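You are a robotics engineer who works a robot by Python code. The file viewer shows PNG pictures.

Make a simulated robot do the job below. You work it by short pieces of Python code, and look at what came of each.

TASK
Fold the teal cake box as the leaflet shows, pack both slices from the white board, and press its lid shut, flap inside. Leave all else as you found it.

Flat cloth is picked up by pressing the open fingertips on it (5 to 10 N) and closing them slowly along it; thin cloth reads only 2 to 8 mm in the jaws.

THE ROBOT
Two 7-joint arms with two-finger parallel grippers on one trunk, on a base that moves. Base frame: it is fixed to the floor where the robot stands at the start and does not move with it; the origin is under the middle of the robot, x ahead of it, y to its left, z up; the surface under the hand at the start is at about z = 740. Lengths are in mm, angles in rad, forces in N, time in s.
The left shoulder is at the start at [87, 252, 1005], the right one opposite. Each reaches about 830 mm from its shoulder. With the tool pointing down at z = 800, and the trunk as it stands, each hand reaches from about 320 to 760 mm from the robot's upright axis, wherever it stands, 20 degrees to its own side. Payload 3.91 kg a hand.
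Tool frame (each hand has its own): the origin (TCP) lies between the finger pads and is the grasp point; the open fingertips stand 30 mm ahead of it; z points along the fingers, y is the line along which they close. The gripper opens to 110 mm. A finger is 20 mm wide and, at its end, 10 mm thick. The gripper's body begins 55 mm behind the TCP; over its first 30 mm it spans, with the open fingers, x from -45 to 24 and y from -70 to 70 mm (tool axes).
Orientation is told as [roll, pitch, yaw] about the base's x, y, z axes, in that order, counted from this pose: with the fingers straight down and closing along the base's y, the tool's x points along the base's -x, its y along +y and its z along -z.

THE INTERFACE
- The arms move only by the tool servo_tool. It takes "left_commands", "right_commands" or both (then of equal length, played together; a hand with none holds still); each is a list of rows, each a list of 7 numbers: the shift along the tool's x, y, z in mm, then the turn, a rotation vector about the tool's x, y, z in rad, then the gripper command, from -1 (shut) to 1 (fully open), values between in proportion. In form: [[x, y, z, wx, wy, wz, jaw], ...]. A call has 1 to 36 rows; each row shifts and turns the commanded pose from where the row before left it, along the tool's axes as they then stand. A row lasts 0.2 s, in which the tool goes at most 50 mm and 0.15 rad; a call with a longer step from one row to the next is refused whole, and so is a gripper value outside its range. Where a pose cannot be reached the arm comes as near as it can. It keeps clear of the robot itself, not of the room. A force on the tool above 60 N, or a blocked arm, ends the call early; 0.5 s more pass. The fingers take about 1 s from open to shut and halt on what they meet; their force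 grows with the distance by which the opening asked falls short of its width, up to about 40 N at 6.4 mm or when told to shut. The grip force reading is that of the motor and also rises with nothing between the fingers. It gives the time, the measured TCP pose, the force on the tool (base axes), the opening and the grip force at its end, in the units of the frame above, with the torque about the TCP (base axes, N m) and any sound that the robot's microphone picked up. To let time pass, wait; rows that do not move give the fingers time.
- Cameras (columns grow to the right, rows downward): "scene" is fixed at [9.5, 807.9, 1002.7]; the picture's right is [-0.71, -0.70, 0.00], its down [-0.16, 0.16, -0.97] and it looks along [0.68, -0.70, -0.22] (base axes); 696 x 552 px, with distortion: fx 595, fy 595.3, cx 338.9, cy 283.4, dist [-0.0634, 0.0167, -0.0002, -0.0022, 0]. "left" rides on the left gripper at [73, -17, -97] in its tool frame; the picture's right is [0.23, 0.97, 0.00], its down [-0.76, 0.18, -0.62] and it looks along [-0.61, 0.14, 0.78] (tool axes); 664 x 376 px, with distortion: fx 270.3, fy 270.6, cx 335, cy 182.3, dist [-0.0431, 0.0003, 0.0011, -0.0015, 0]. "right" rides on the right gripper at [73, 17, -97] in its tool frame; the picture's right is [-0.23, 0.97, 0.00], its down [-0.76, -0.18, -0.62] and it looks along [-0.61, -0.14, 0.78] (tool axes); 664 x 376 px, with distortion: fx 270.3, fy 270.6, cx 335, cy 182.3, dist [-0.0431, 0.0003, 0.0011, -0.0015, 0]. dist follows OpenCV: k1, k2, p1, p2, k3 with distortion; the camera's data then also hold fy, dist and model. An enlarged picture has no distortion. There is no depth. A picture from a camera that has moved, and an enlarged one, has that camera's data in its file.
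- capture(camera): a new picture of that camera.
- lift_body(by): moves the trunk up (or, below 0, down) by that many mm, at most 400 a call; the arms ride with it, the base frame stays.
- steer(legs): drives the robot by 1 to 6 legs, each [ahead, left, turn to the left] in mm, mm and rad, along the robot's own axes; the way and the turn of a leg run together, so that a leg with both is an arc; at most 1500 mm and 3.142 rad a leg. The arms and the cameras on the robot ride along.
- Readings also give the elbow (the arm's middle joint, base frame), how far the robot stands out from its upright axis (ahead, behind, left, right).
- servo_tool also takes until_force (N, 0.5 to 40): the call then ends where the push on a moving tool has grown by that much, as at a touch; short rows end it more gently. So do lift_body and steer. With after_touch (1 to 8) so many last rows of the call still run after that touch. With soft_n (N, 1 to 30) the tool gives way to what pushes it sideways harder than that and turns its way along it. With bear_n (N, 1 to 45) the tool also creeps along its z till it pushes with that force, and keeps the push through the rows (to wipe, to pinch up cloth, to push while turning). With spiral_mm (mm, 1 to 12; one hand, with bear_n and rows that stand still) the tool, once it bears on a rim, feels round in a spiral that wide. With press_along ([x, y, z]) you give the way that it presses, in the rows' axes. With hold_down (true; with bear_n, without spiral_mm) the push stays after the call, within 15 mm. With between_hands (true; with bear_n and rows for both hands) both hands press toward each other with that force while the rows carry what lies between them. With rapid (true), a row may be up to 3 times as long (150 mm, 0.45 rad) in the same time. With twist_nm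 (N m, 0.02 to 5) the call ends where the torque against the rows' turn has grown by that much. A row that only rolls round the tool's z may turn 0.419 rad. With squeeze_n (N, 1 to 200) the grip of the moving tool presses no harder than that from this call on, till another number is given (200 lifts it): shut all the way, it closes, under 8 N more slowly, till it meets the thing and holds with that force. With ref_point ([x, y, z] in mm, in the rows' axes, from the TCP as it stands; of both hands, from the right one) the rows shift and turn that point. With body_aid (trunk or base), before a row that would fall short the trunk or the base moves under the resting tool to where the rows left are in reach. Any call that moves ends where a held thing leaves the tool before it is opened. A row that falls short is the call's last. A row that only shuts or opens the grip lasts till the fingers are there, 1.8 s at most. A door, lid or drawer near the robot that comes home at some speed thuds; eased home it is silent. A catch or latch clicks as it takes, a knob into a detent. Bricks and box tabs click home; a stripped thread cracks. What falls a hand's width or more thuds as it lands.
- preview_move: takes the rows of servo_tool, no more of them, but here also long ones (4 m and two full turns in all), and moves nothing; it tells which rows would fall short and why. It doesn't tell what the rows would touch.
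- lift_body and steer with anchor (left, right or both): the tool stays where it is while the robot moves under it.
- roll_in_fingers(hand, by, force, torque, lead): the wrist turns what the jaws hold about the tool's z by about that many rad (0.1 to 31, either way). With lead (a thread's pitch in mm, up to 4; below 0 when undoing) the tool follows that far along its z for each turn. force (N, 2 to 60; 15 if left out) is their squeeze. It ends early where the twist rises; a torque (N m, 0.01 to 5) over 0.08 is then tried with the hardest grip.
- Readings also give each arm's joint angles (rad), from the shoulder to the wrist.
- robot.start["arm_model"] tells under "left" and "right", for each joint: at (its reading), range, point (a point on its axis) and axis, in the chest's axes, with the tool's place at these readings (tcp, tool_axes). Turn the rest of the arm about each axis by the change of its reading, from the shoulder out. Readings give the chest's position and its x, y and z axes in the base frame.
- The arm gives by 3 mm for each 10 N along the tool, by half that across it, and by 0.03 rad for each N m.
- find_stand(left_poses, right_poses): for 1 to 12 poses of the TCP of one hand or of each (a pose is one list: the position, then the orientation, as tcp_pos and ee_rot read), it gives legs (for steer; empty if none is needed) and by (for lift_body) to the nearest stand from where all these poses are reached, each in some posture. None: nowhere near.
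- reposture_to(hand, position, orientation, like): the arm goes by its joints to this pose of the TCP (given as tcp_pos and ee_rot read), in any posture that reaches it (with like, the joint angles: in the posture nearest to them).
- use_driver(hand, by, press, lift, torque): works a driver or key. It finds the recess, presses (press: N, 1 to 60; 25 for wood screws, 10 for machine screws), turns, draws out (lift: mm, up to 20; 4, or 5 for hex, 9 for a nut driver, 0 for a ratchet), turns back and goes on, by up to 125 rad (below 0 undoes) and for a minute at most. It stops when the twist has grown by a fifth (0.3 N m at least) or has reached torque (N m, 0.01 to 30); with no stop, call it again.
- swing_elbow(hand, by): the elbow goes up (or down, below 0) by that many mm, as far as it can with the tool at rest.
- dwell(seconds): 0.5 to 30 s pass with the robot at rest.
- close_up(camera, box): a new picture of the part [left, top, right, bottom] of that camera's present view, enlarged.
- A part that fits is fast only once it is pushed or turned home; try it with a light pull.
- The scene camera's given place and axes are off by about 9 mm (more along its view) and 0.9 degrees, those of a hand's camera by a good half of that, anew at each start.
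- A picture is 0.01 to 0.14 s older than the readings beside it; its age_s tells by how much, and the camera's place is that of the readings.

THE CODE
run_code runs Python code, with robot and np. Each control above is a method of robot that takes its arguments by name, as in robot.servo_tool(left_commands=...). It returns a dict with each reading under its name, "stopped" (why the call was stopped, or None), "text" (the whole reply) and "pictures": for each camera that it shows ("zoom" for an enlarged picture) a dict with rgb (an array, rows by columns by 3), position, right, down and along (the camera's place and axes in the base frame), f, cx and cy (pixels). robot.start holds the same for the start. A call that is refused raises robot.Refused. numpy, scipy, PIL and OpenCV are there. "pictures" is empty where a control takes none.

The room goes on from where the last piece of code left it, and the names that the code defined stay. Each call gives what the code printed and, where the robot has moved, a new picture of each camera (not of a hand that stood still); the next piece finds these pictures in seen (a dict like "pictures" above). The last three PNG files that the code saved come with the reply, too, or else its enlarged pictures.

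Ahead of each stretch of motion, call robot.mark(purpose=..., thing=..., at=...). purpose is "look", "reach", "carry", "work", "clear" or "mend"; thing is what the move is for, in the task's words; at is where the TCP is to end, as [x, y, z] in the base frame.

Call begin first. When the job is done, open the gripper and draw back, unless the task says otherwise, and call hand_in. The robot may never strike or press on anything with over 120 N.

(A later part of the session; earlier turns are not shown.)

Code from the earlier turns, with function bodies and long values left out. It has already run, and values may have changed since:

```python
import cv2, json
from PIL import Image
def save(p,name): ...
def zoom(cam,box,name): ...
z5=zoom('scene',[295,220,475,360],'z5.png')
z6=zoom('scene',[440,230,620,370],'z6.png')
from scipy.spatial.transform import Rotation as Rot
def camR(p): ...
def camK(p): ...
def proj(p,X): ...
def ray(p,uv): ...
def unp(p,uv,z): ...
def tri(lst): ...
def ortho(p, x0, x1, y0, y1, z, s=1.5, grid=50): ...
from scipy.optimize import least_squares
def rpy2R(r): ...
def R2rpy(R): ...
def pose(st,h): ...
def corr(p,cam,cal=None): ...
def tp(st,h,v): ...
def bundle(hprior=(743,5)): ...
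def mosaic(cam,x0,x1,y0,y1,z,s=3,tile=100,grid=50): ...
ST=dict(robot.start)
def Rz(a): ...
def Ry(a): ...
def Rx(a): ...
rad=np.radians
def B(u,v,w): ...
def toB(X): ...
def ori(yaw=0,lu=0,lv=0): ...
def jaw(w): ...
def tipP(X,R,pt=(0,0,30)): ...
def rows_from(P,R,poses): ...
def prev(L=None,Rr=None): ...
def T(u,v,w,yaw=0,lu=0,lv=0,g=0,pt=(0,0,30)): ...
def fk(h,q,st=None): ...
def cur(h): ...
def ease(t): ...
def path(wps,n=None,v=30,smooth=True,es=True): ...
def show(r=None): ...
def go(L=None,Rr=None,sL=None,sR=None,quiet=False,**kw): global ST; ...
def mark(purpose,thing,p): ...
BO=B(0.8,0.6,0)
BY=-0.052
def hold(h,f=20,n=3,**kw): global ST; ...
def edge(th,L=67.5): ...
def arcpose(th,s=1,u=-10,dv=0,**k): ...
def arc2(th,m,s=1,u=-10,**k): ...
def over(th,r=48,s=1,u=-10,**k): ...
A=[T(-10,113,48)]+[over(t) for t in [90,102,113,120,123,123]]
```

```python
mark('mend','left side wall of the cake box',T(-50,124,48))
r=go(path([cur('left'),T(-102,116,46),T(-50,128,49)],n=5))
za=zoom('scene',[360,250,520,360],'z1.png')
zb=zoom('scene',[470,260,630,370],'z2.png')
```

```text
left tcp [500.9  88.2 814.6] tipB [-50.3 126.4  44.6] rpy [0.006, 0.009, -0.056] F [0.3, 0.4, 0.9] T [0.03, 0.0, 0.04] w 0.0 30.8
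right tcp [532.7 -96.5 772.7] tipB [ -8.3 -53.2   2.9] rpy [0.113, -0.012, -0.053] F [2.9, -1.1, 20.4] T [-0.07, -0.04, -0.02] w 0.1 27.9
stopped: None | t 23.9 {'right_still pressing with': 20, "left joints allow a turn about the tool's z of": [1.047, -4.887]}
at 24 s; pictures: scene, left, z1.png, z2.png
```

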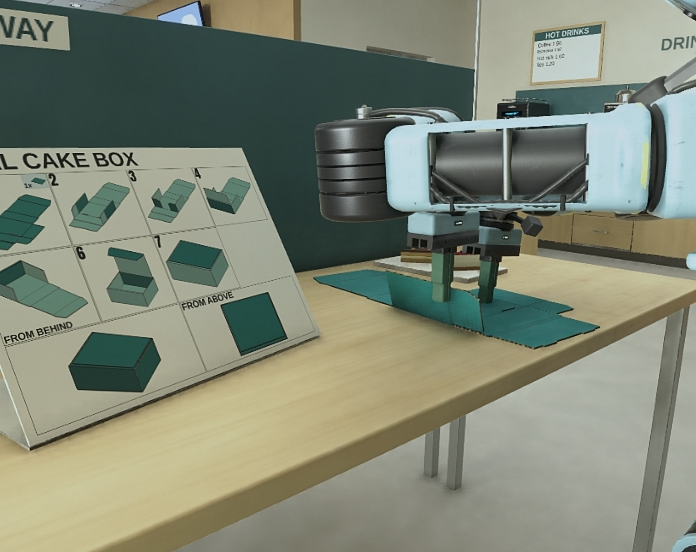

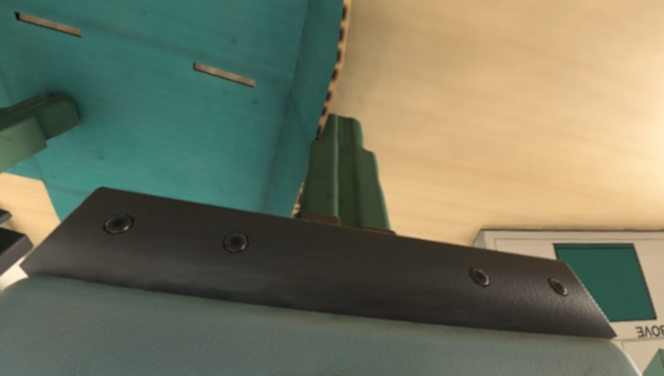

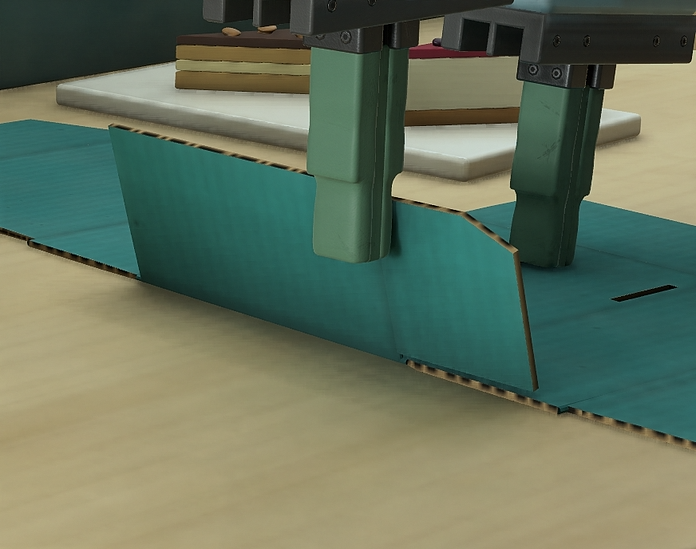

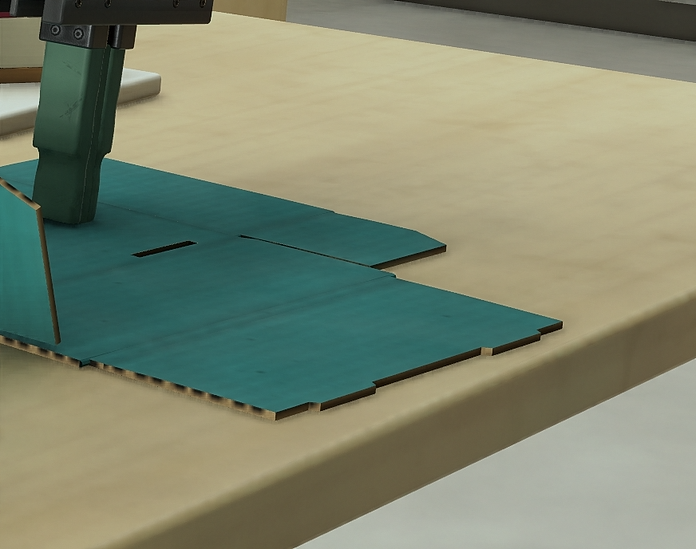

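```python
import io,contextlib
with contextlib.redirect_stdout(io.StringIO()) as f: bundle((741.7,0.3))
print(f.getvalue()[-520:])
HT=741.4
BO[2]=738.8
P6=dict(innerL=(432,456),tabL1=(468,446),tabL2=(508,430),tabR1=(593,390),tabR2=(629,376),innerR=(643,365),rimL=(247,413),earLin=(216,406),earLout=(135,434),earLch=(70,426),earRin=(463,317),earRout=(518,298),slotL1=(116,356),slotL2=(166,341),slotL3=(175,343),slotR1=(252,314),slotR2=(295,301),slotR3=(304,302),rimR=(487,327),sideRnear=(410,271),A=(166,222))
for n,uv in P6.items(): print(n,np.round(toB(unp(corr(z6,'scene'),uv,HT)),1))
for n,uv in dict(flapL=(42,237),flapR=(243,201),sideLnear=(546,448),lidL=(103,264),lidR=(337,214),Bc=(288,372),D=(281,313),E=(533,256)).items(): print(n,np.round(toB(unp(corr(z5,'scene'),uv,HT)),1))
print('now')
for n,uv in dict(innerL=(274,412),innerR=(563,320),earRout=(446,244),slotR1=(132,255),slotR3=(197,242),rimL=(80,361)).items(): print(n,np.round(toB(unp(corr(zb,'scene'),uv,HT)),1))
print(toB(unp(corr(za,'scene'),(28,240),HT)))
zc=zoom('left',[160,0,400,136],'z1.png')
```

```text
lotRn scene [0.4 0.9] [ 472.7 -105.2  741.4]
sRn right [-0.3 -0.2] [ 466.8 -194.5  741.4]
sRn scene [-2.7  0.1] [ 466.8 -194.5  741.4]
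scene [ 0.6019 -1.7143 -4.0067  0.0017 -0.0035 -0.0058] [1.4428 1.8479 2.2177 0.002  0.0017 0.0016]
left [-0.5569  5.1002  8.9682 -0.004  -0.0107 -0.003 ] [0.3075 0.3997 0.4152 0.0024 0.0016 0.0014]
right [-1.087  -2.9493 -3.9399 -0.0048 -0.0026  0.0018] [0.3527 0.5109 0.3611 0.0029 0.0017 0.0013]
h 741.3876211833043 0.24755053861879697 [0.48968506 0.36404467 0.43269479 0.28764913]

innerL [-212.6   86.4    2.6]
tabL1 [-215.8   66.     2.6]
tabL2 [-216.7   37.2    2.6]
tabR1 [-215.2  -36.3    2.6]
tabR2 [-216.3  -66.1    2.6]
innerR [-213.2  -85.9    2.6]
rimL [-140.3   92.5    2.6]
earLin [-127.5   93.9    2.6]
earLout [-126.7  145.9    2.6]
earLch [-104.9  156.3    2.6]
earRin [-127.7 -100.     2.6]
earRout [-128.4 -149.9    2.6]
slotL1 [-61.7  66.3   2.6]
slotL2 [-62.5  31.6   2.6]
slotL3 [-66.8  31.3   2.6]
slotR1 [-62.9 -33.9   2.6]
slotR2 [-63.5 -68.2   2.6]
slotR3 [-67.2 -69.7   2.6]
rimR [-142.6  -92.5    2.6]
sideRnear [ -70.2 -159.     2.6]
A [  67.1 -159.     2.6]
flapL [340.3  70.3   2.6]
flapR [338.3 -76.5   2.6]
sideLnear [-68.5 159.6   2.6]
lidL [271.4  87.    2.6]
lidR [278.  -91.    2.6]
Bc [ 69.5 158.3   2.6]
D [141.9  89.8   2.6]
E [139.5 -91.2   2.6]
now
innerL [-194.3  105.1    2.6]
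innerR [-210.9  -67.     2.6]
earRout [-132.4 -136.4    2.6]
slotR1 [-57.6 -26.3   2.6]
slotR3 [-64.  -63.3   2.6]
rimL [-122.1  106.3    2.6]
[158.37435679  77.25905964   2.6       ]
at 24 s; pictures: z1.png
```

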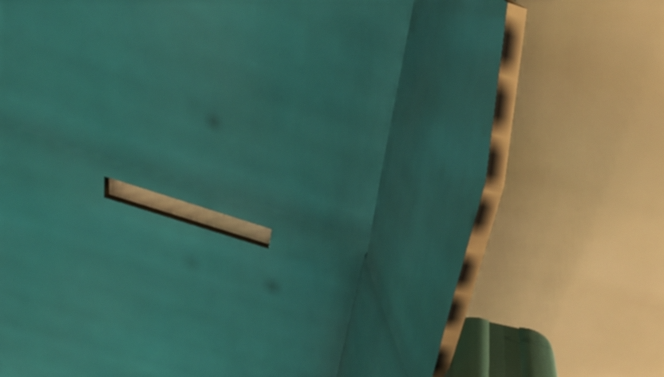

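```python
ANG=dict(sL=70,sR=0,eL=0,eR=0,f=0,r1=0,r2=0,b=0,l=0,fl=0)
def frames(a):
    "each panel: origin, out axis, along axis, inner normal (box frame, mid thickness)"
    F={}; ex,ey,ez=np.eye(3)
    def bend(o,d,t,n,ang):
        c,s=np.cos(rad(ang)),np.sin(rad(ang)); return (np.array(o,float),c*d+s*n,t,c*n-s*d)
    F['base']=(np.array([0,0,1.4]),ex,ey,ez)
    for k,s in (('L',1),('R',-1)):
        o,d,t,n=F['s'+k]=bend([0,s*91.5,1.4],s*ey,ex,ez,a['s'+k])
        F['e'+k]=bend(o-69*ex,-ex,d,n,a['e'+k])
    o,d,t,n=F['f']=bend([-72,0,1.4],-ex,ey,ez,a['f'])
    o,d,t,n=F['r1']=bend(o+69*d,d,t,n,a['r1'])
    F['r2']=bend(o+7*d,d,t,n,a['r2'])
    o,d,t,n=F['b']=bend([72,0,1.4],ex,ey,ez,a['b'])
    o,d,t,n=F['l']=bend(o+69*d,d,t,n,a['l'])
    F['fl']=bend(o+133.5*d,d,t,n,a['fl'])
    return F
OUT={'base':[(-72,-91.5),(72,-91.5),(72,91.5),(-72,91.5)],'s':[(0,-69),(67.5,-69),(67.5,68.5),(0,68.5)],'e':[(0,3),(58.5,3),(58.5,56.5),(38,66),(0,66)],
'f':[(0,-92.5),(69,-92.5),(69,92.5),(0,92.5)],'r1':[(0,-87),(7,-87),(7,87),(0,87)],
'r2':[(0,-86.5),(65,-86.5),(65,-66),(68.5,-66),(68.5,-35),(65,-35),(65,35),(68.5,35),(68.5,66),(65,66),(65,86.5),(0,86.5)],
'b':[(0,-91),(69,-91),(69,91),(0,91)],'l':[(0,-88),(133.5,-88),(133.5,88),(0,88)],'fl':[(0,-88),(20,-88),(62,-73),(62,73),(20,88),(0,88)]}
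def mp(pan,d,t,n=1.4,a=None):
    o,dd,tt,nn=frames(a or ANG)[pan]; return o+d*dd+t*tt+n*nn
def overlay(p,cam,name):
    q=corr(p,cam); im=p['rgb'].copy()
    polys=[[mp(k,*x,0) for x in OUT[k[0] if k[0] in 'se' else k]] for k in frames(ANG)]
    polys+=[[mp('base',u,s*v) for u,v in [(-67.3,32),(-62.8,32),(-62.8,68.5),(-67.3,68.5)]] for s in (1,-1)]
    for pl in polys:
        pl=np.array(pl+[pl[0]]); pts=np.concatenate([np.linspace(pl[i],pl[i+1],8) for i in range(len(pl)-1)])
        u=proj(q,np.array([B(*x) for x in pts]))
        for i in range(len(u)-1):
            if np.abs(u[i:i+2]).max()<3000: cv2.line(im,tuple(map(int,np.round(u[i]))),tuple(map(int,np.round(u[i+1]))),(255,60,60),1,cv2.LINE_AA)
    Image.fromarray(im).save(name)
def fit(obs,free=(),pose_free=True):
    global BY
    x0=np.array([BO[0],BO[1],BY]+[ANG[k] for k in free],float)
    def res(x):
        a=dict(ANG); a.update(zip(free,x[3:])); r=[]
        for cam,p,uv,m in obs:
            X=np.r_[x[:2],BO[2]]+Rz(x[2])@mp(*m,a=a); q=corr(p,cam)
            r.append((proj(q,X)-uv)*np.linalg.norm(X-q['position'])/q['f'])
        r.append((x[:3]-x0[:3])*np.array([1,1,100])*(0.02 if pose_free else 100))
        return np.concatenate(r)
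    s=least_squares(res,x0); BO[:2]=s.x[:2]; BY=s.x[2]; ANG.update(zip(free,s.x[3:]))
    print('BO',BO.round(1),'BY',round(BY,4),{k:round(ANG[k],1) for k in free},'res mm',s.fun[:-3].round(1))
fit([('scene',zb,(274,412),('r2',65,86.5)),('scene',zb,(563,320),('r2',65,-86.5)),('scene',zb,(446,244),('eR',58.5,56.5)),('scene',za,(28,240),('b',69,91)),
('left',zc,(104,177),('base',-67.3,32)),('left',zc,(269,249),('base',-62.8,68.5)),('left',seen['left'],(15,12),('base',-67.3,-68.5)),
('scene',za,(108,126),('sL',67.5,68.5,-1.4)),('scene',za,(513,251),('eL',58.5,56.5,-1.4)),('left',zc,(527,8),('eL',58.5,56.5,-1.4))],['sL','eL'])
overlay(za,'scene','z1.png'); overlay(seen['left'],'left','z2.png'); show()
```

```text
BO [554.6 -43.2 738.8] BY -0.1454 {'sL': np.float64(73.1), 'eL': np.float64(2.6)} res mm [ 0.  -0.7 -0.6 -0.8 -1.5 -0.9  0.8 -0.7  0.4 -0.7 -0.2 -0.9  0.4 -0.9  0.2  0.3 -0.6 -0.3 -0.3  0.3]
left tcp [500.9  88.2 814.6] tipB [-72.5 122.4  45.8] rpy [0.006, 0.009, -0.056] F [0.3, 0.4, 0.9] T [0.03, 0.0, 0.04] w 0.0 30.8
right tcp [532.7 -96.5 772.7] tipB [-13.9 -52.5   4.1] rpy [0.113, -0.012, -0.053] F [2.9, -1.1, 20.4] T [-0.07, -0.04, -0.02] w 0.1 27.9
stopped: None | t 23.9 {'right_still pressing with': 20, "left joints allow a turn about the tool's z of": [1.047, -4.887]}
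at 24 s; pictures: z1.png, z2.png
```

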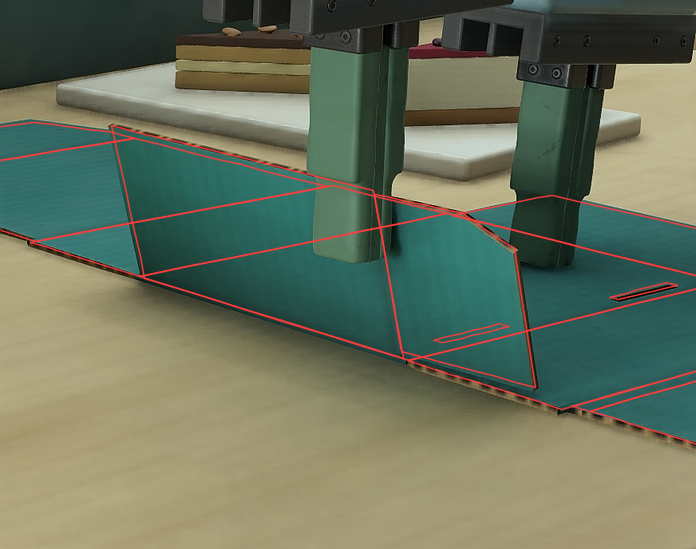

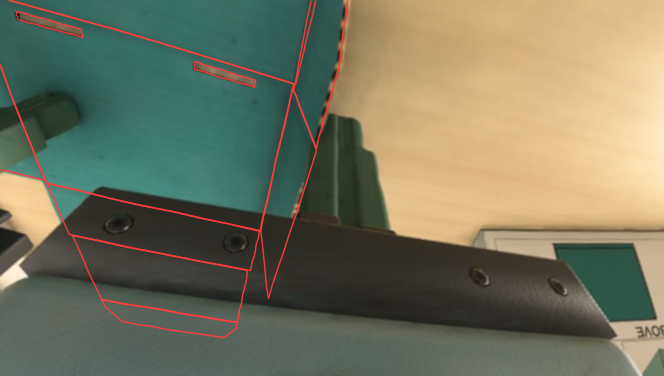

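```python
def over(th,r=48,s=1,u=-14,**k):
    a=rad(th); return T(u,s*(91.5+r*np.cos(a)+1.4*np.sin(a)+9.3),1.4+r*np.sin(a)-1.4*np.cos(a)-0.5,**k)
A=path([cur('left'),T(-50,127,47,yaw=3),T(-16,122,48)],n=4)+[T(-14,112,49)]+[over(t) for t in [92,108,124,137,146,150,150]]
mark('work','left side wall of the cake box',A[-1])
r=go(A)
zb=zoom('scene',[360,250,520,360],'z2.png')
mark('clear','left side wall of the cake box',T(-14,100,80))
r=go([over(t) for t in [143,126,108]]+[T(-14,104,55),T(-14,108,68),T(-14,102,80)],sL=A[-1])
za=zoom('scene',[360,250,520,360],'z1.png')
```

```text
left tcp [549.3  21.6 797. ] tipB [-14.5  63.6  28.2] rpy [0.008, -0.003, -0.145] F [-0.5, 7.8, 6.4] T [0.15, 0.01, -0.04] w 0.0 31.0
right tcp [532.7 -96.5 772.8] tipB [-13.8 -52.7   4.2] rpy [0.107, -0.014, -0.056] F [4.6, -1.6, 19.7] T [-0.12, -0.06, 0.01] w 0.1 28.2
stopped: None | t 26.7 {'right_still pressing with': 20, "left joints allow a turn about the tool's z of": [0.873, -0.873]}
left tcp [553.2  59.4 849.7] tipB [-16.2 101.3  80.9] rpy [0.001, -0.002, -0.147] F [-0.3, -0.2, -0.1] T [-0.03, 0.0, 0.01] w 0.0 30.9
right tcp [532.7 -96.5 772.7] tipB [-13.9 -52.5   4.1] rpy [0.113, -0.012, -0.054] F [3.3, -1.1, 20.8] T [-0.11, -0.05, 0.02] w 0.1 28.0
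stopped: None | t 28.3 {'right_still pressing with': 20, "left joints allow a turn about the tool's z of": [0.873, -5.061]}
at 28 s; pictures: scene, left, z2.png, z1.png
```

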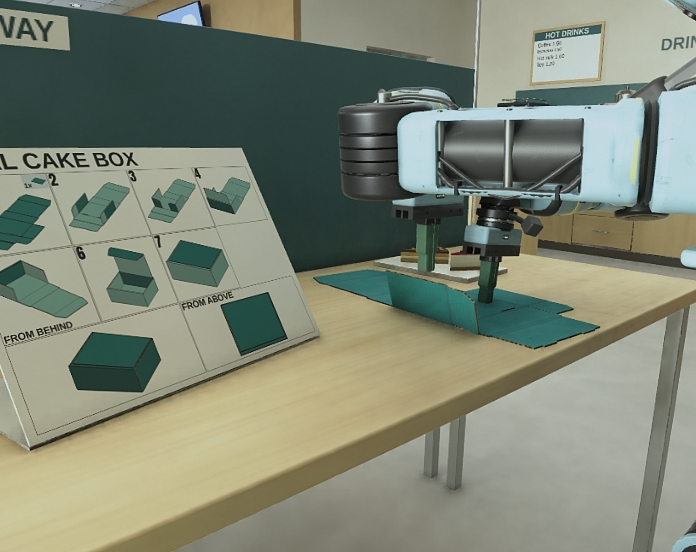

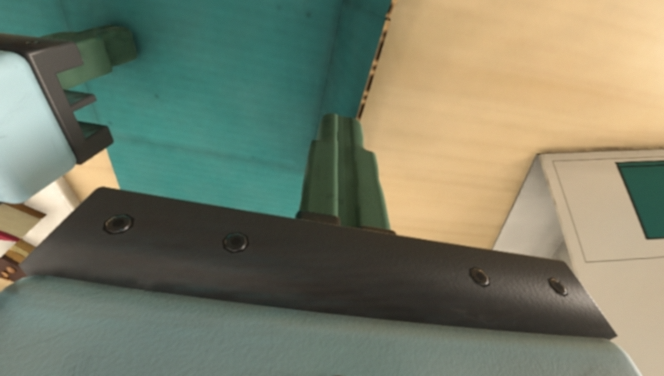

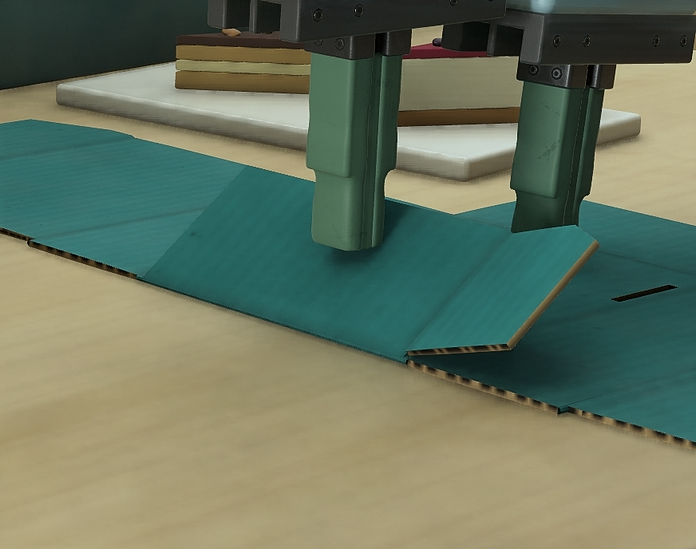

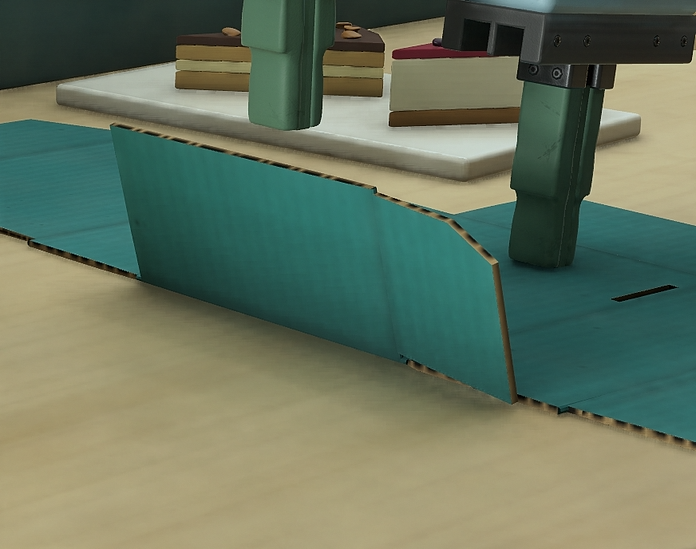

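```python
keep=dict(ANG)
fit([('scene',zb,(245,166),('sL',67.5,68.5,-1.4)),('scene',zb,(596,239),('eL',58.5,56.5,-1.4)),('scene',zb,(509,345),('eL',58.5,3,-1.4)),('scene',zb,(510,232),('sL',67.5,-69,-1.4))],['sL','eL'],False)
fit([('scene',za,(110,125),('sL',67.5,68.5,-1.4)),('scene',za,(493,265),('eL',58.5,56.5,-1.4)),('scene',za,(512,402),('eL',58.5,3,-1.4)),('scene',za,(372,189),('sL',67.5,-69,-1.4))],['sL','eL'],False)
CMD={'left':T(-14,102,80),'right':cur('right')}
def mv(L=None,Rr=None,**kw):
    r=go(L,Rr,sL=CMD['left'],sR=CMD['right'],**kw)
    for h,p in (('left',L),('right',Rr)):
        if not p: continue
        m=cur(h)
        if r['stopped'] or 'bear_n' in kw or 'soft_n' in kw: CMD[h]=m
        else:
            P,R,w=p[-1]; e=m[0]-P
            if not kw.get('quiet'): print(' err',h,(Rz(BY).T@e).round(1))
            if np.linalg.norm(r[h+'_force'])<1.5:
                P=P+0.4*e; R=Rot.from_rotvec(0.3*Rot.from_matrix(m[1]@R.T).as_rotvec()).as_matrix()@R
            CMD[h]=(P,R,w)
    return r
Rr=path([CMD['right'],T(-13,-62,18,yaw=4,lv=-5),T(-10,-150,22),T(-10,-174,4)],n=7)
L=path([CMD['left'],T(-11,64,72,g=20),T(-10,54,35,g=30),T(-10,54,4,g=30)],n=7)
print(prev(L,Rr)['text'])
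mark('reach','right side wall of the cake box',Rr[-1])
r=mv(L,Rr)
```

```text
BO [554.6 -43.2 738.8] BY -0.1454 {'sL': np.float64(145.9), 'eL': np.float64(-20.3)} res mm [ 0.9 -0.3  0.2  0.5 -0.7 -0.   0.1 -0.4]
BO [554.6 -43.2 738.8] BY -0.1454 {'sL': np.float64(73.9), 'eL': np.float64(-7.5)} res mm [ 0.1  0.4 -0.6 -1.3 -0.  -0.1 -0.   0.5]
every row is in reach
left tcp [551.8  14.6 772.7] tipB [-11.1  56.8   3.9] rpy [0.001, 0.0, -0.149] F [-0.3, -0.4, 3.2] T [0.06, 0.03, 0.02] w 29.7 0.1
right tcp [ 519.2 -208.   772.5] tipB [ -11.2 -167.8    3.7] rpy [0.014, 0.001, -0.135] F [2.3, 9.9, 19.0] T [0.32, -0.05, 0.04] w 0.1 29.0
stopped: None | t 30.1 {"left joints allow a turn about the tool's z of": [0.873, -5.236], "right joints allow a turn about the tool's z of": [1.92, -4.189]}
 err left [-1.1  2.8 -0.1]
 err right [-1.2  5.8 -0.3]
at 30 s; pictures: scene, right, left
```

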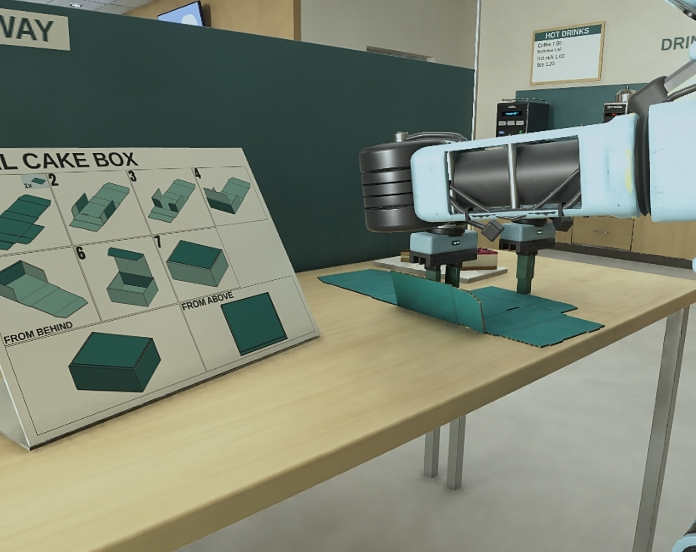

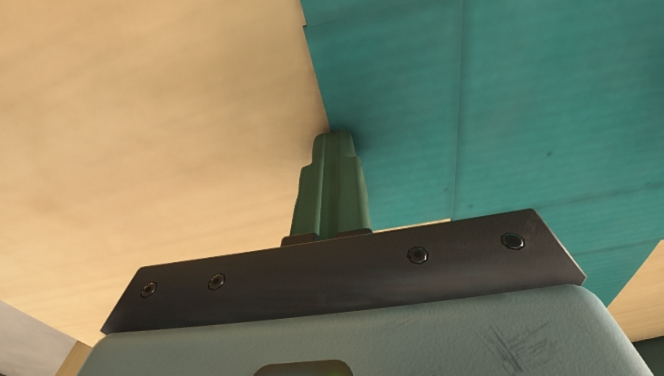

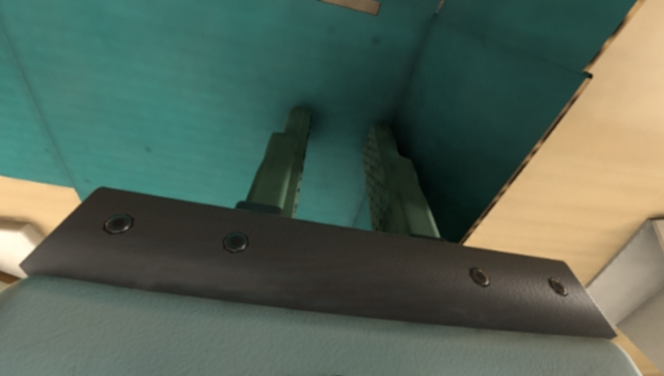

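```python
za=zoom('right',[270,0,510,136],'z1.png')
zb=zoom('scene',[470,260,630,370],'z2.png')
zc=zoom('left',[300,0,620,181],'z3.png')
```

```text
at 30 s; pictures: z1.png, z2.png, z3.png
```

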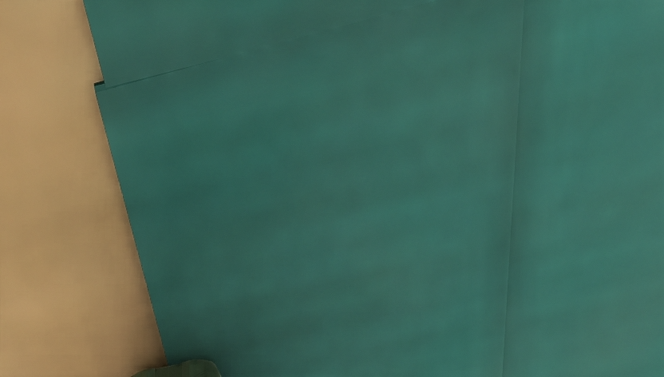

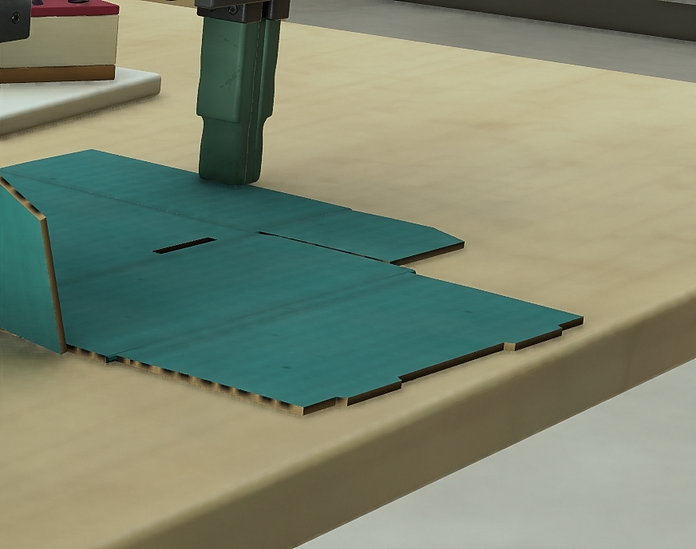

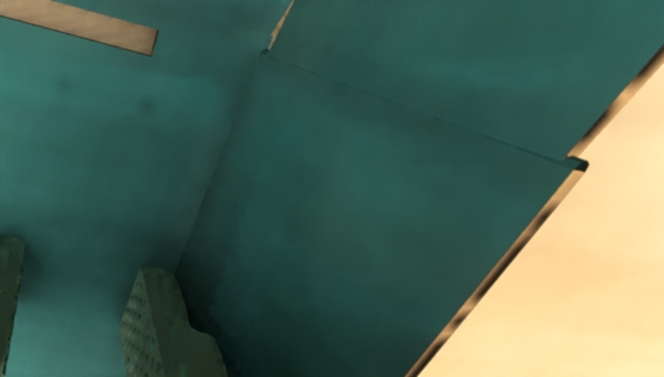

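```python
fit([('scene',zb,(303,407),('r2',65,86.5)),('scene',zb,(583,316),('r2',65,-86.5)),('scene',zb,(464,240),('eR',58.5,56.5)),('scene',zb,(92,150),('sR',67.5,68.5)),
('left',zc,(153,56),('base',-62.8,68.5)),('right',za,(96,91),('sR',67.5,-69)),('right',seen['right'],(451,218),('sR',0,68.5)),('left',zc,(575,167),('sL',67.5,-69))],['sL'])
for uv in [(96,91),(166,364),(522,5),(503,370)]: print(toB(unp(corr(za,'right'),uv,HT)).round(1))
def sync(h):
    "commanded pose from the measured one and the arm's give"
    P,R,w=cur(h); F=R.T@np.array(ST[h+'_force'])
    if np.linalg.norm(F)<1.5: F=F*0
    CMD[h]=(P-R@(F*[.15,.15,.3]),R,w); return toB(CMD[h][0]+R@[0,0,30]).round(1)
print('old cmd',toB(CMD['right'][0])-[0,0,36.5],'sync',sync('right'),sync('left')); show()
```

```text
BO [550.5 -52.8 738.8] BY -0.1479 {'sL': np.float64(70.8)} res mm [-1.6 -0.3  0.  -0.3 -0.4 -0.1  0.7 -1.1 -2.3 -0.9  0.9 -0.7  1.3  1.4  0.2 -1. ]
[ -68.6 -160.     2.6]
[ -18.2 -160.2    2.6]
[-65.4 -93.1   2.6]
[ -1.1 -92.1   2.6]
old cmd [  -6.95481098 -163.89819233   -2.5       ] sync [  -8.3 -159.2   -2. ] [-8.7 67.   2.9]
left tcp [551.8  14.6 772.7] tipB [-8.7 66.9  3.9] rpy [0.001, 0.0, -0.149] F [-0.3, -0.4, 3.2] T [0.06, 0.03, 0.02] w 29.7 0.1
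right tcp [ 519.2 -208.   772.5] tipB [  -8.2 -157.7    3.7] rpy [0.014, 0.001, -0.135] F [2.3, 9.9, 19.0] T [0.32, -0.05, 0.04] w 0.1 29.0
stopped: None | t 30.1 {"left joints allow a turn about the tool's z of": [0.873, -5.236], "right joints allow a turn about the tool's z of": [1.92, -4.189]}
at 30 s; pictures: none, as the robot has not moved
```

```python
CMD['right']=T(-7.5,-162,-2.2)
mark('reach','right side wall of the cake box',T(-9,-172,0))
r=mv(None,path([CMD['right'],T(-8,-163,9),T(-9,-174,9),T(-9,-174.5,3)],n=4))
r=hold('left',25)
r=mv(None,path([CMD['right'],T(-9,-174,-4)],n=4,es=False),until_force=2)
```

```text
left tcp [551.9  12.3 772.7] tipB [-8.2 64.6  3.9] rpy [0.001, 0.0, -0.149] F [0.2, -0.2, 2.9] T [-0.03, -0.03, -0.06] w 29.7 0.0
right tcp [ 515.  -226.2  769.3] tipB [  -9.8 -176.8    0.5] rpy [-0.001, 0.006, -0.14] F [-2.8, -0.7, 8.2] T [-0.02, 0.0, 0.04] w 0.1 28.6
stopped: None | t 31.3 {"right joints allow a turn about the tool's z of": [1.92, -4.189]}
 err right [-0.6 -2.2 -2.5]
left tcp [551.7  12.4 772.5] tipB [-8.3 64.7  3.7] rpy [-0.001, -0.007, -0.149] F [-1.7, 2.5, 24.6] T [0.11, 0.11, -0.02] w 29.7 0.1
right tcp [ 514.9 -226.1  769.2] tipB [  -9.8 -176.8    0.4] rpy [-0.005, 0.003, -0.14] F [1.1, -1.7, 5.7] T [-0.01, -0.12, -0.03] w 0.1 28.1
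stopped: None | t 32.1 {'left_mean force': [-0.5, 1.68, 16.8], 'left_still pressing with': 25, 'right_mean force': [0.07, -1.14, 5.98], "left joints allow a turn about the tool's z of": [0.873, -5.236]}
left tcp [551.8  12.3 772.4] tipB [-8.2 64.6  3.6] rpy [-0.001, -0.005, -0.149] F [-2.4, 4.3, 26.2] T [0.1, 0.14, 0.01] w 29.7 0.0
right tcp [ 515.1 -226.2  769.2] tipB [  -9.5 -176.8    0.4] rpy [-0.003, 0.0, -0.138] F [0.7, -0.6, 1.3] T [0.0, 0.01, 0.03] w 0.1 28.5
stopped: stopped in row 3 (right hand): the force on the tool changed by as much as was asked; the commanded pose now lies on the row's line, as far along as the tool got | t 33.2 {'left_still pressing with': 25, "right joints allow a turn about the tool's z of": [1.92, -4.189], 'stopped in row 3 (right hand)': "the force on the tool changed by as much as was asked; the commanded pose now lies on the row's line, as far along as the tool got"}
at 33 s; pictures: scene, right
```

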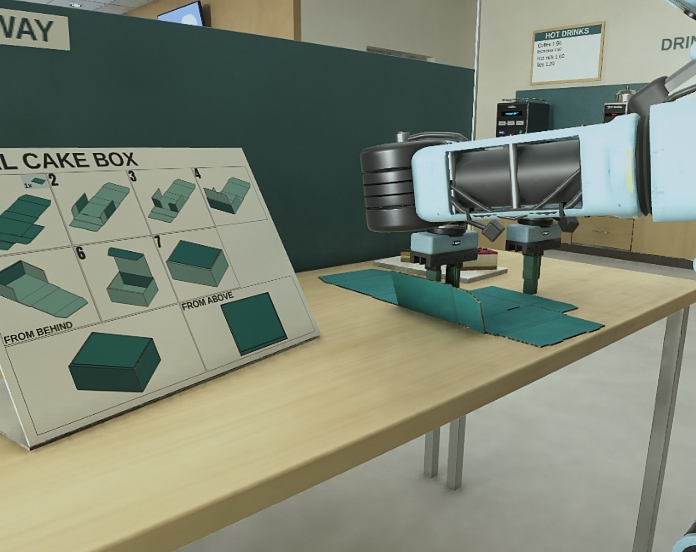

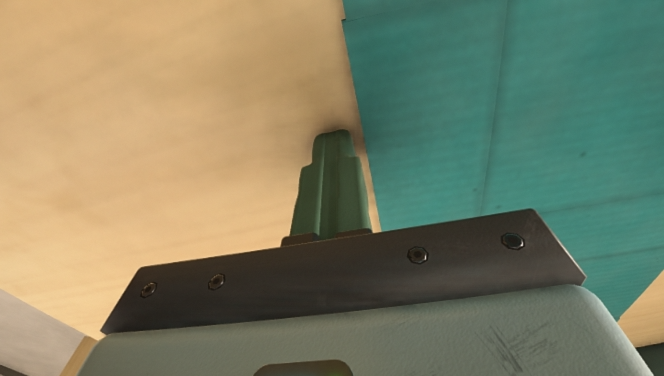

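```python
BO[2]=739.2
def sync(h):
    P,R,w=cur(h); F=R.T@np.array(ST[h+'_force'])
    if np.linalg.norm(F)<1.0: F=F*0
    CMD[h]=(P-R@(F*[.3,.3,.5]),R,w); return toB(CMD[h][0]+R@[0,0,30]).round(1)
print(sync('right'))
mark('work','right side wall of the cake box',T(-9.5,-167,0))
r=mv(None,path([CMD['right'],T(-9.5,-167,0)],n=3))
```

```text
[  -9.7 -176.6   -0.6]
left tcp [551.8  12.3 772.4] tipB [-8.2 64.6  3.2] rpy [-0.001, -0.005, -0.149] F [-1.5, 5.0, 26.4] T [0.11, 0.11, 0.0] w 29.7 0.1
right tcp [ 515.5 -218.3  771. ] tipB [ -10.5 -169.1    1.8] rpy [-0.008, 0.009, -0.15] F [-1.5, -5.5, -0.4] T [-0.16, 0.1, 0.03] w 0.1 28.2
stopped: None | t 34.1 {'left_still pressing with': 25, "right joints allow a turn about the tool's z of": [1.745, -4.189]}
 err right [-0.8 -1.8  1.8]
at 34 s; pictures: scene, right
```

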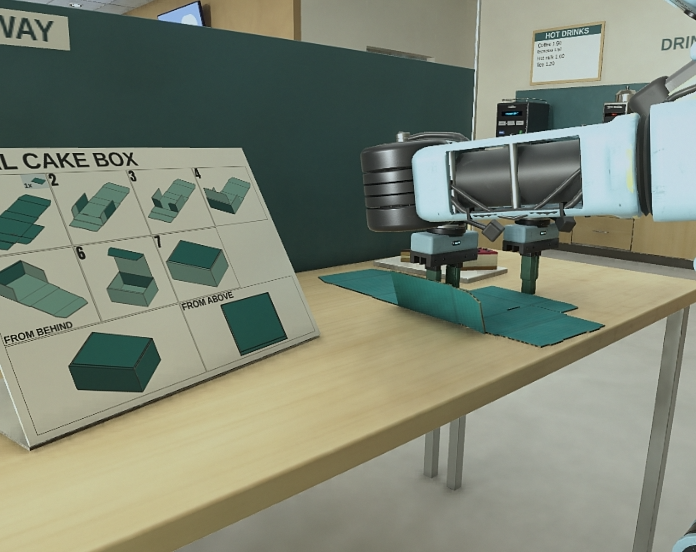

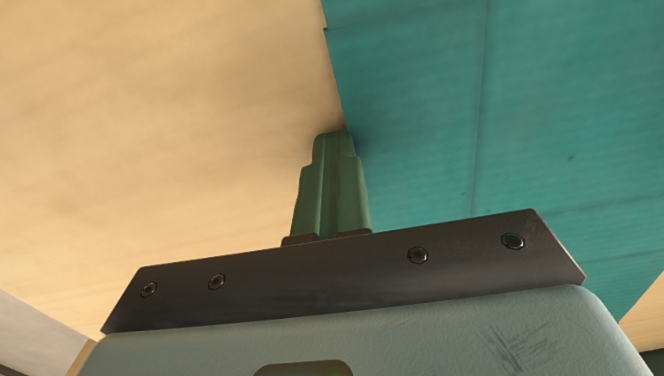

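```python
CMD['right']=(CMD['right'][0]+[0,0,1.8],CMD['right'][1],0)
def lift(th,s=-1,u=-9.5):
    a=rad(th); Rc=69.2-(4+th/90.); return T(u,s*(92+Rc*np.cos(a)+8.2),Rc*np.sin(a)-0.1)
A=[T(-9.5,-170.5,1),T(-9.5,-170.5,-0.8),T(-9.5,-166,-0.8),T(-9.5,-165.2,-0.5)]+[lift(t) for t in [3,9,17,26,36,46,56,66,74]]
mark('work','right side wall of the cake box',A[-1])
r=mv(None,A)
za=zoom('scene',[460,230,620,340],'z1.png')
```

```text
left tcp [551.8  12.3 772.4] tipB [-8.2 64.6  3.2] rpy [-0.001, -0.005, -0.149] F [-2.0, 3.6, 26.4] T [0.1, 0.08, 0.02] w 29.7 0.1
right tcp [ 523.4 -168.4  830.2] tipB [ -10.  -118.5   61. ] rpy [-0.007, 0.008, -0.15] F [-0.4, -3.1, 2.3] T [-0.02, 0.0, -0.01] w 0.1 28.3
stopped: None | t 37.1 {'left_still pressing with': 25, "right joints allow a turn about the tool's z of": [1.745, -4.189]}
 err right [-0.3 -0.4 -0.8]
at 37 s; pictures: scene, right, z1.png
```

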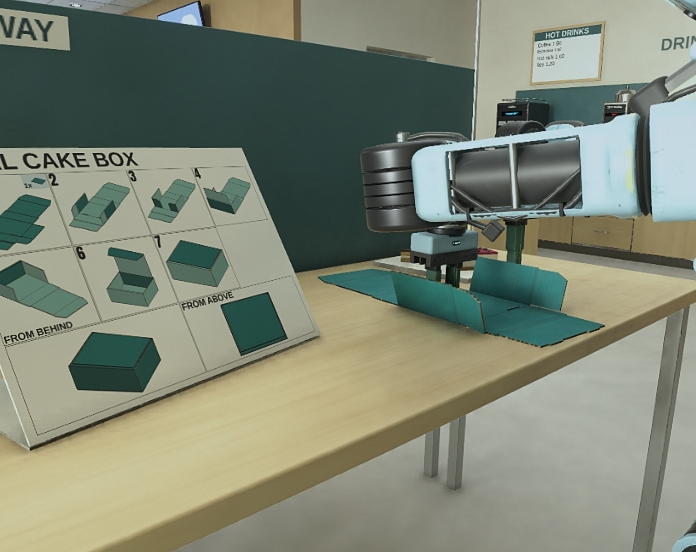

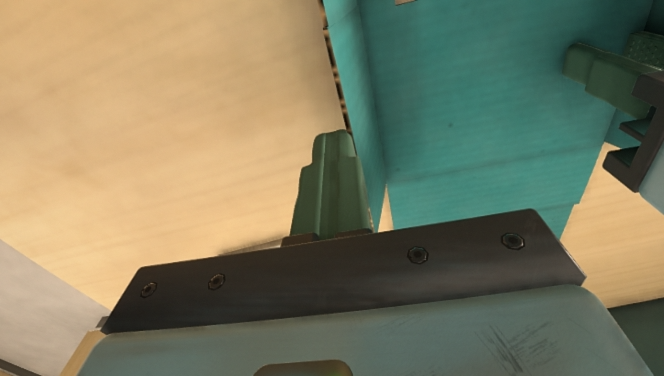

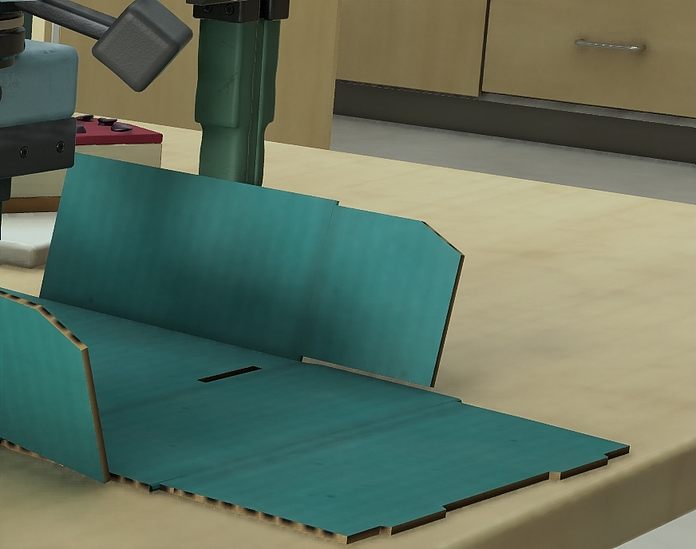

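```python
def dw(s,h=None):
    global ST
    r=robot.dwell(seconds=s); ST=r; print('dwell',r['clock'],{k:v for k,v in r.items() if 'force' in k and 'finger' not in k and (h is None or h in k)},[ (k,v) for k,v in r.items() if 'sound' in k or 'heard' in k]); return r
A=[T(-10,-110,60)]+[over(t,57,-1,-10) for t in [92,108,123,135,143,146]]
mark('work','right side wall of the cake box',A[-1])
r=mv(None,A)
for k in range(3): dw(2,'right')
zb=zoom('scene',[460,230,620,340],'z2.png')
mark('clear','right side wall of the cake box',T(-14,-134,50))
r=mv(None,[over(t,57,-1,-10) for t in [140,126,108,92]]+[T(-10,-118,56),T(-12,-130,53),T(-16,-135,50)])
za=zoom('scene',[460,230,620,340],'z1.png')
```

```text
left tcp [551.8  12.3 772.4] tipB [-8.1 64.6  3.2] rpy [-0.001, -0.007, -0.149] F [-0.4, 3.3, 24.7] T [0.11, 0.09, 0.0] w 29.7 0.0
right tcp [ 531.8 -107.7  805.6] tipB [-10.7 -57.2  36.4] rpy [-0.007, 0.008, -0.15] F [-4.9, -5.2, 5.2] T [-0.13, 0.1, 0.03] w 0.1 28.2
stopped: None | t 38.8 {'left_still pressing with': 25, "right joints allow a turn about the tool's z of": [0.698, -4.189]}
 err right [-0.4 -2.7  2.5]
dwell 40.8 {'right_force': [-2.5, -3.3, 3.3], 'right_mean force': [-3.61, -4.32, 3.56]} []
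dwell 42.8 {'right_force': [-2.4, -4.0, 2.6], 'right_mean force': [-2.6, -4.02, 3.26]} []
dwell 44.8 {'right_force': [-2.9, -3.3, 3.6], 'right_mean force': [-2.87, -3.83, 3.19]} []
left tcp [552.   12.3 772.4] tipB [-8.  64.6  3.2] rpy [-0.001, -0.005, -0.147] F [-2.2, 2.8, 24.7] T [0.09, 0.1, 0.01] w 29.6 0.0
right tcp [ 516.6 -183.8  818.3] tipB [ -14.4 -134.6   49.1] rpy [-0.002, 0.005, -0.151] F [0.3, -0.5, 0.4] T [0.0, 0.04, 0.03] w 0.1 28.1
stopped: None | t 47.1 {'left_still pressing with': 25, "right joints allow a turn about the tool's z of": [1.745, -4.189]}
 err right [ 1.7  0.5 -0.9]
at 47 s; pictures: scene, right, z2.png, z1.png
```

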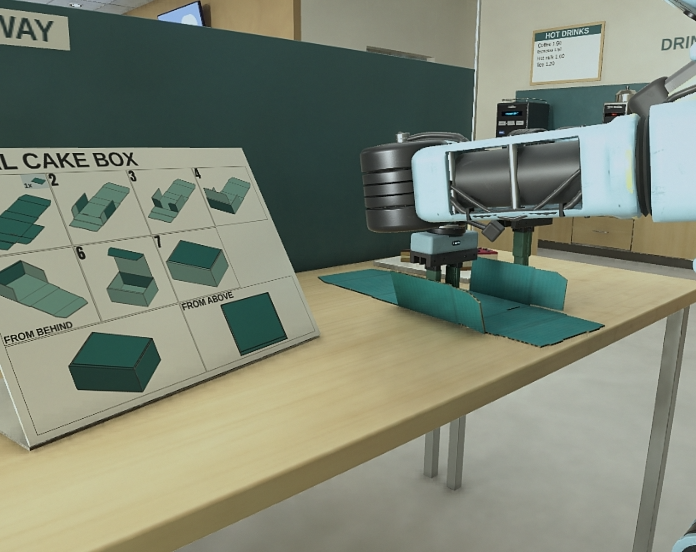

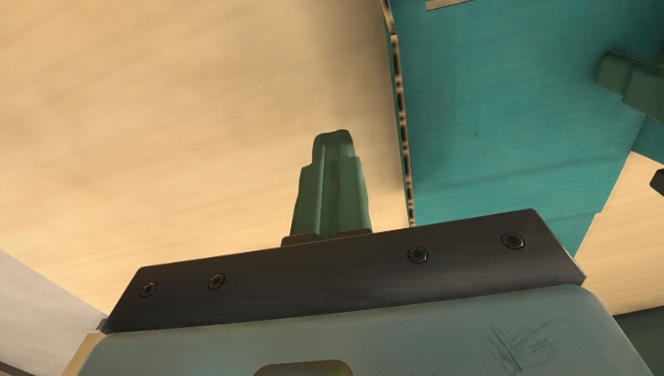

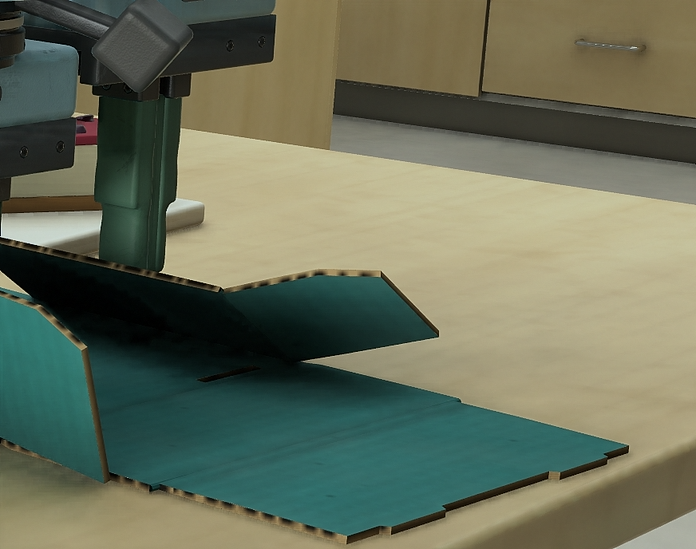

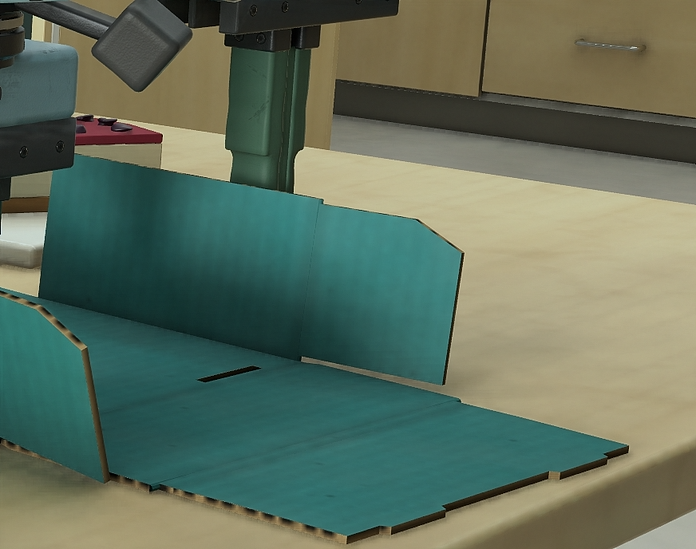

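```python
com=[('scene',za,(346,537),('r2',65,86.5)),('scene',za,(628,445),('r2',65,-86.5)),('scene',za,(197,380),('base',-62.8,-32)),('scene',za,(261,367),('base',-67.3,-68.5))]
fit(com+[('scene',zb,(222,289),('sR',67.5,-69,0)),('scene',zb,(380,274),('eR',58.5,56.5,0)),('scene',zb,(438,335),('eR',58.5,3,0))],['sR','eR'])
fit(com+[('scene',za,(321,198),('sR',67.5,-69)),('scene',za,(461,253),('eR',58.5,56.5)),('scene',za,(442,384),('eR',58.5,3)),('right',seen['right'],(393,35),('sR',67.5,-69,0)),('scene',za,(82,350),('eL',58.5,56.5,-1.4)),('scene',za,(103,482),('eL',58.5,3,-1.4))],['sR','eR','sL','eL'])
```

```text
BO [547.4 -13.7 739.2] BY 0.0474 {'sR': np.float64(23.0), 'eR': np.float64(19.7)} res mm [ 21.8   4.5 -11.6  -3.8 -17.5   3.9 -22.3   2.8  38.2  -4.6  18.5  -0.2 -28.8   4.8]
BO [549.7 -51.8 739.2] BY -0.143 {'sR': np.float64(83.8), 'eR': np.float64(-11.8), 'sL': np.float64(71.6), 'eL': np.float64(-7.6)} res mm [ 0.1 -0.3  0.8 -0.3 -0.9 -0.4  0.   0.1 -0.2  0.8  0.3 -0.9 -0.4  0.3 -0.1 -0.3 -0.6 -0.7  0.4  0.3]
at 47 s; pictures: none, as the robot has not moved
```

```python
dw(5,'right')
za2=zoom('scene',[460,230,620,340],'z1.png')
a=np.hstack([za['rgb'][170:400,270:480],za2['rgb'][170:400,270:480]])
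Image.fromarray(cv2.resize(a,None,fx=2.5,fy=2.5,interpolation=cv2.INTER_CUBIC)).save('z2.png')
def track(p,q,uv,r=10,s=25):
    u,v=map(int,uv); t=p['rgb'][v-r:v+r+1,u-r:u+r+1]; w=q['rgb'][v-r-s:v+r+s+1,u-r-s:u+r+s+1]
    m=cv2.matchTemplate(w,t,cv2.TM_CCOEFF_NORMED); _,mx,_,l=cv2.minMaxLoc(m); return (u+l[0]-s,v+l[1]-s),round(mx,2)
print(track(za,za2,(321,198)),track(za,za2,(461,253)))
```

```text
dwell 52.1 {'right_force': [0.2, -0.1, 0.7], 'right_mean force': [0.04, 0.0, 0.0]} []
((321, 198), 1.0) ((461, 253), 1.0)
at 52 s; pictures: scene, z1.png, z2.png
```

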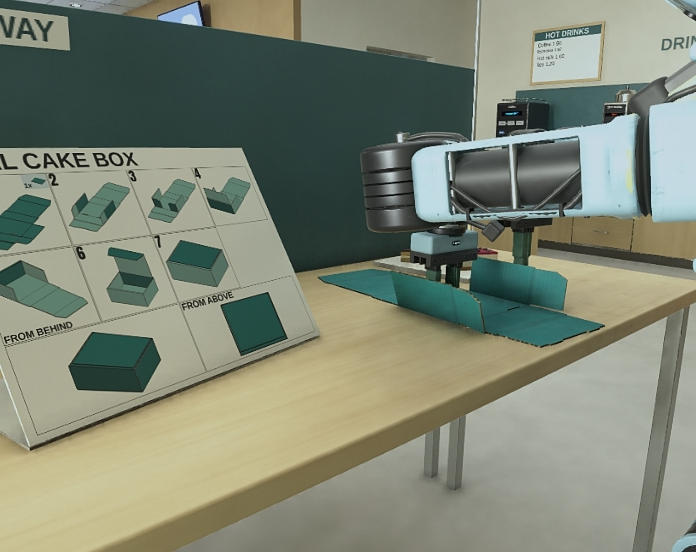

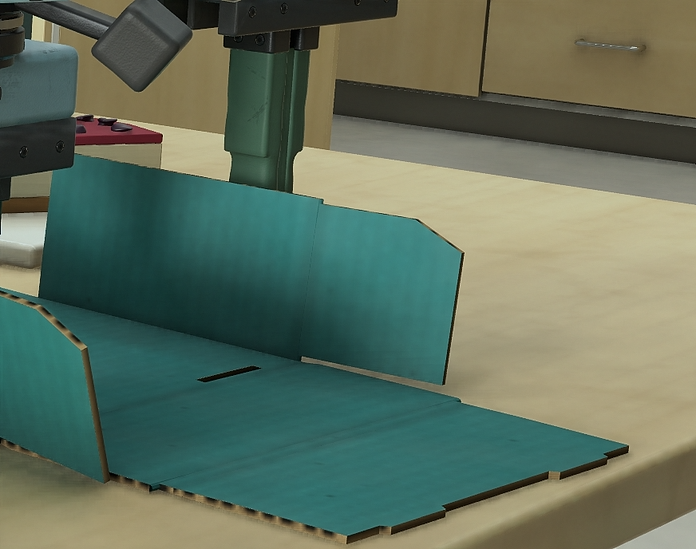

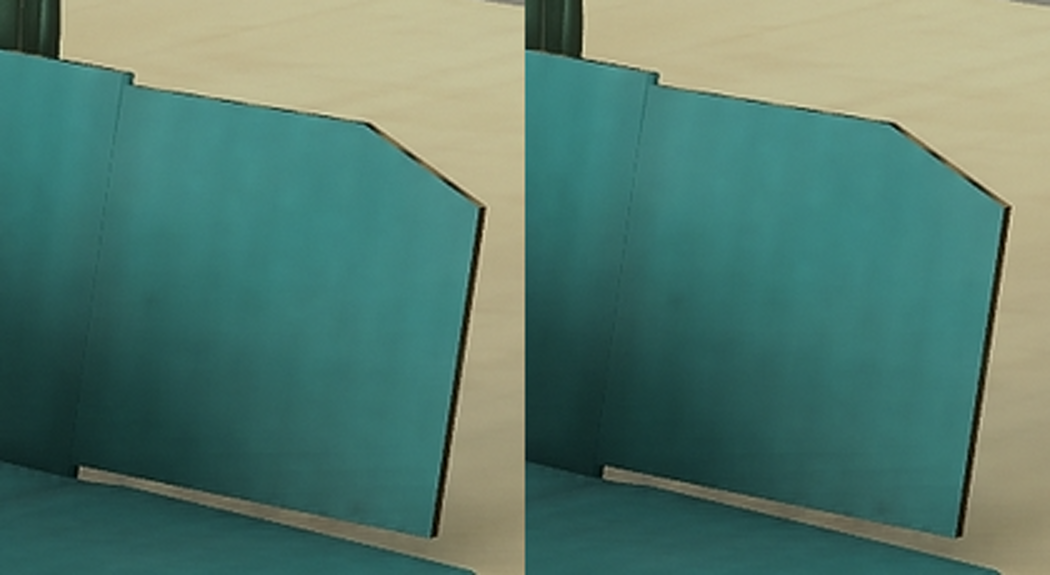

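```python
def earp(psi,s,r=44,w=12,**k):
    a=rad(psi); return T(-69-r*np.cos(a),s*(91.5-r*np.sin(a)),w,**k)
A0=path([CMD['right'],T(-70,-137,26),T(-102,-131,13)],n=5,es=False)
A=[earp(p,-1) for p in [-28,-4,20,44,68,90,108,120,126]]
print(prev(None,A0+A)['text'])
mark('work','right ear of the cake box',A[-1])
r=mv(None,A0+A)
dw(6,'right')
zb=zoom('scene',[460,230,620,340],'z1.png')
```

```text
every row is in reach
left tcp [559.6  18.  773.8] tipB [ 0.4 70.6  4.6] rpy [0.003, -0.018, -0.142] F [0.2, 0.1, -0.2] T [0.02, 0.04, 0.02] w 29.6 0.0
right tcp [443.  -98.4 782.3] tipB [-99.7 -62.2  13.1] rpy [-0.03, 0.024, -0.148] F [-0.7, 0.8, 0.9] T [0.01, 0.0, -0.02] w 0.1 28.6
stopped: stopped in row 11 (left hand): the force on the tool passed its limit at 87 N (the readings are from after the stop); the commanded pose is now the measured one | t 54.7 {"right joints allow a turn about the tool's z of": [1.396, -4.538], 'stops so far': '1, the hardest at 87 N', 'stopped in row 11 (left hand)': 'the force on the tool passed its limit at 87 N (the readings are from after the stop); the commanded pose is now the measured one'}
dwell 60.7 {'right_force': [0.4, -0.7, 0.6], 'right_mean force': [0.04, -0.21, 0.23]} []
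at 61 s; hardest force stop 87 N; pictures: scene, right, left, z1.png
```

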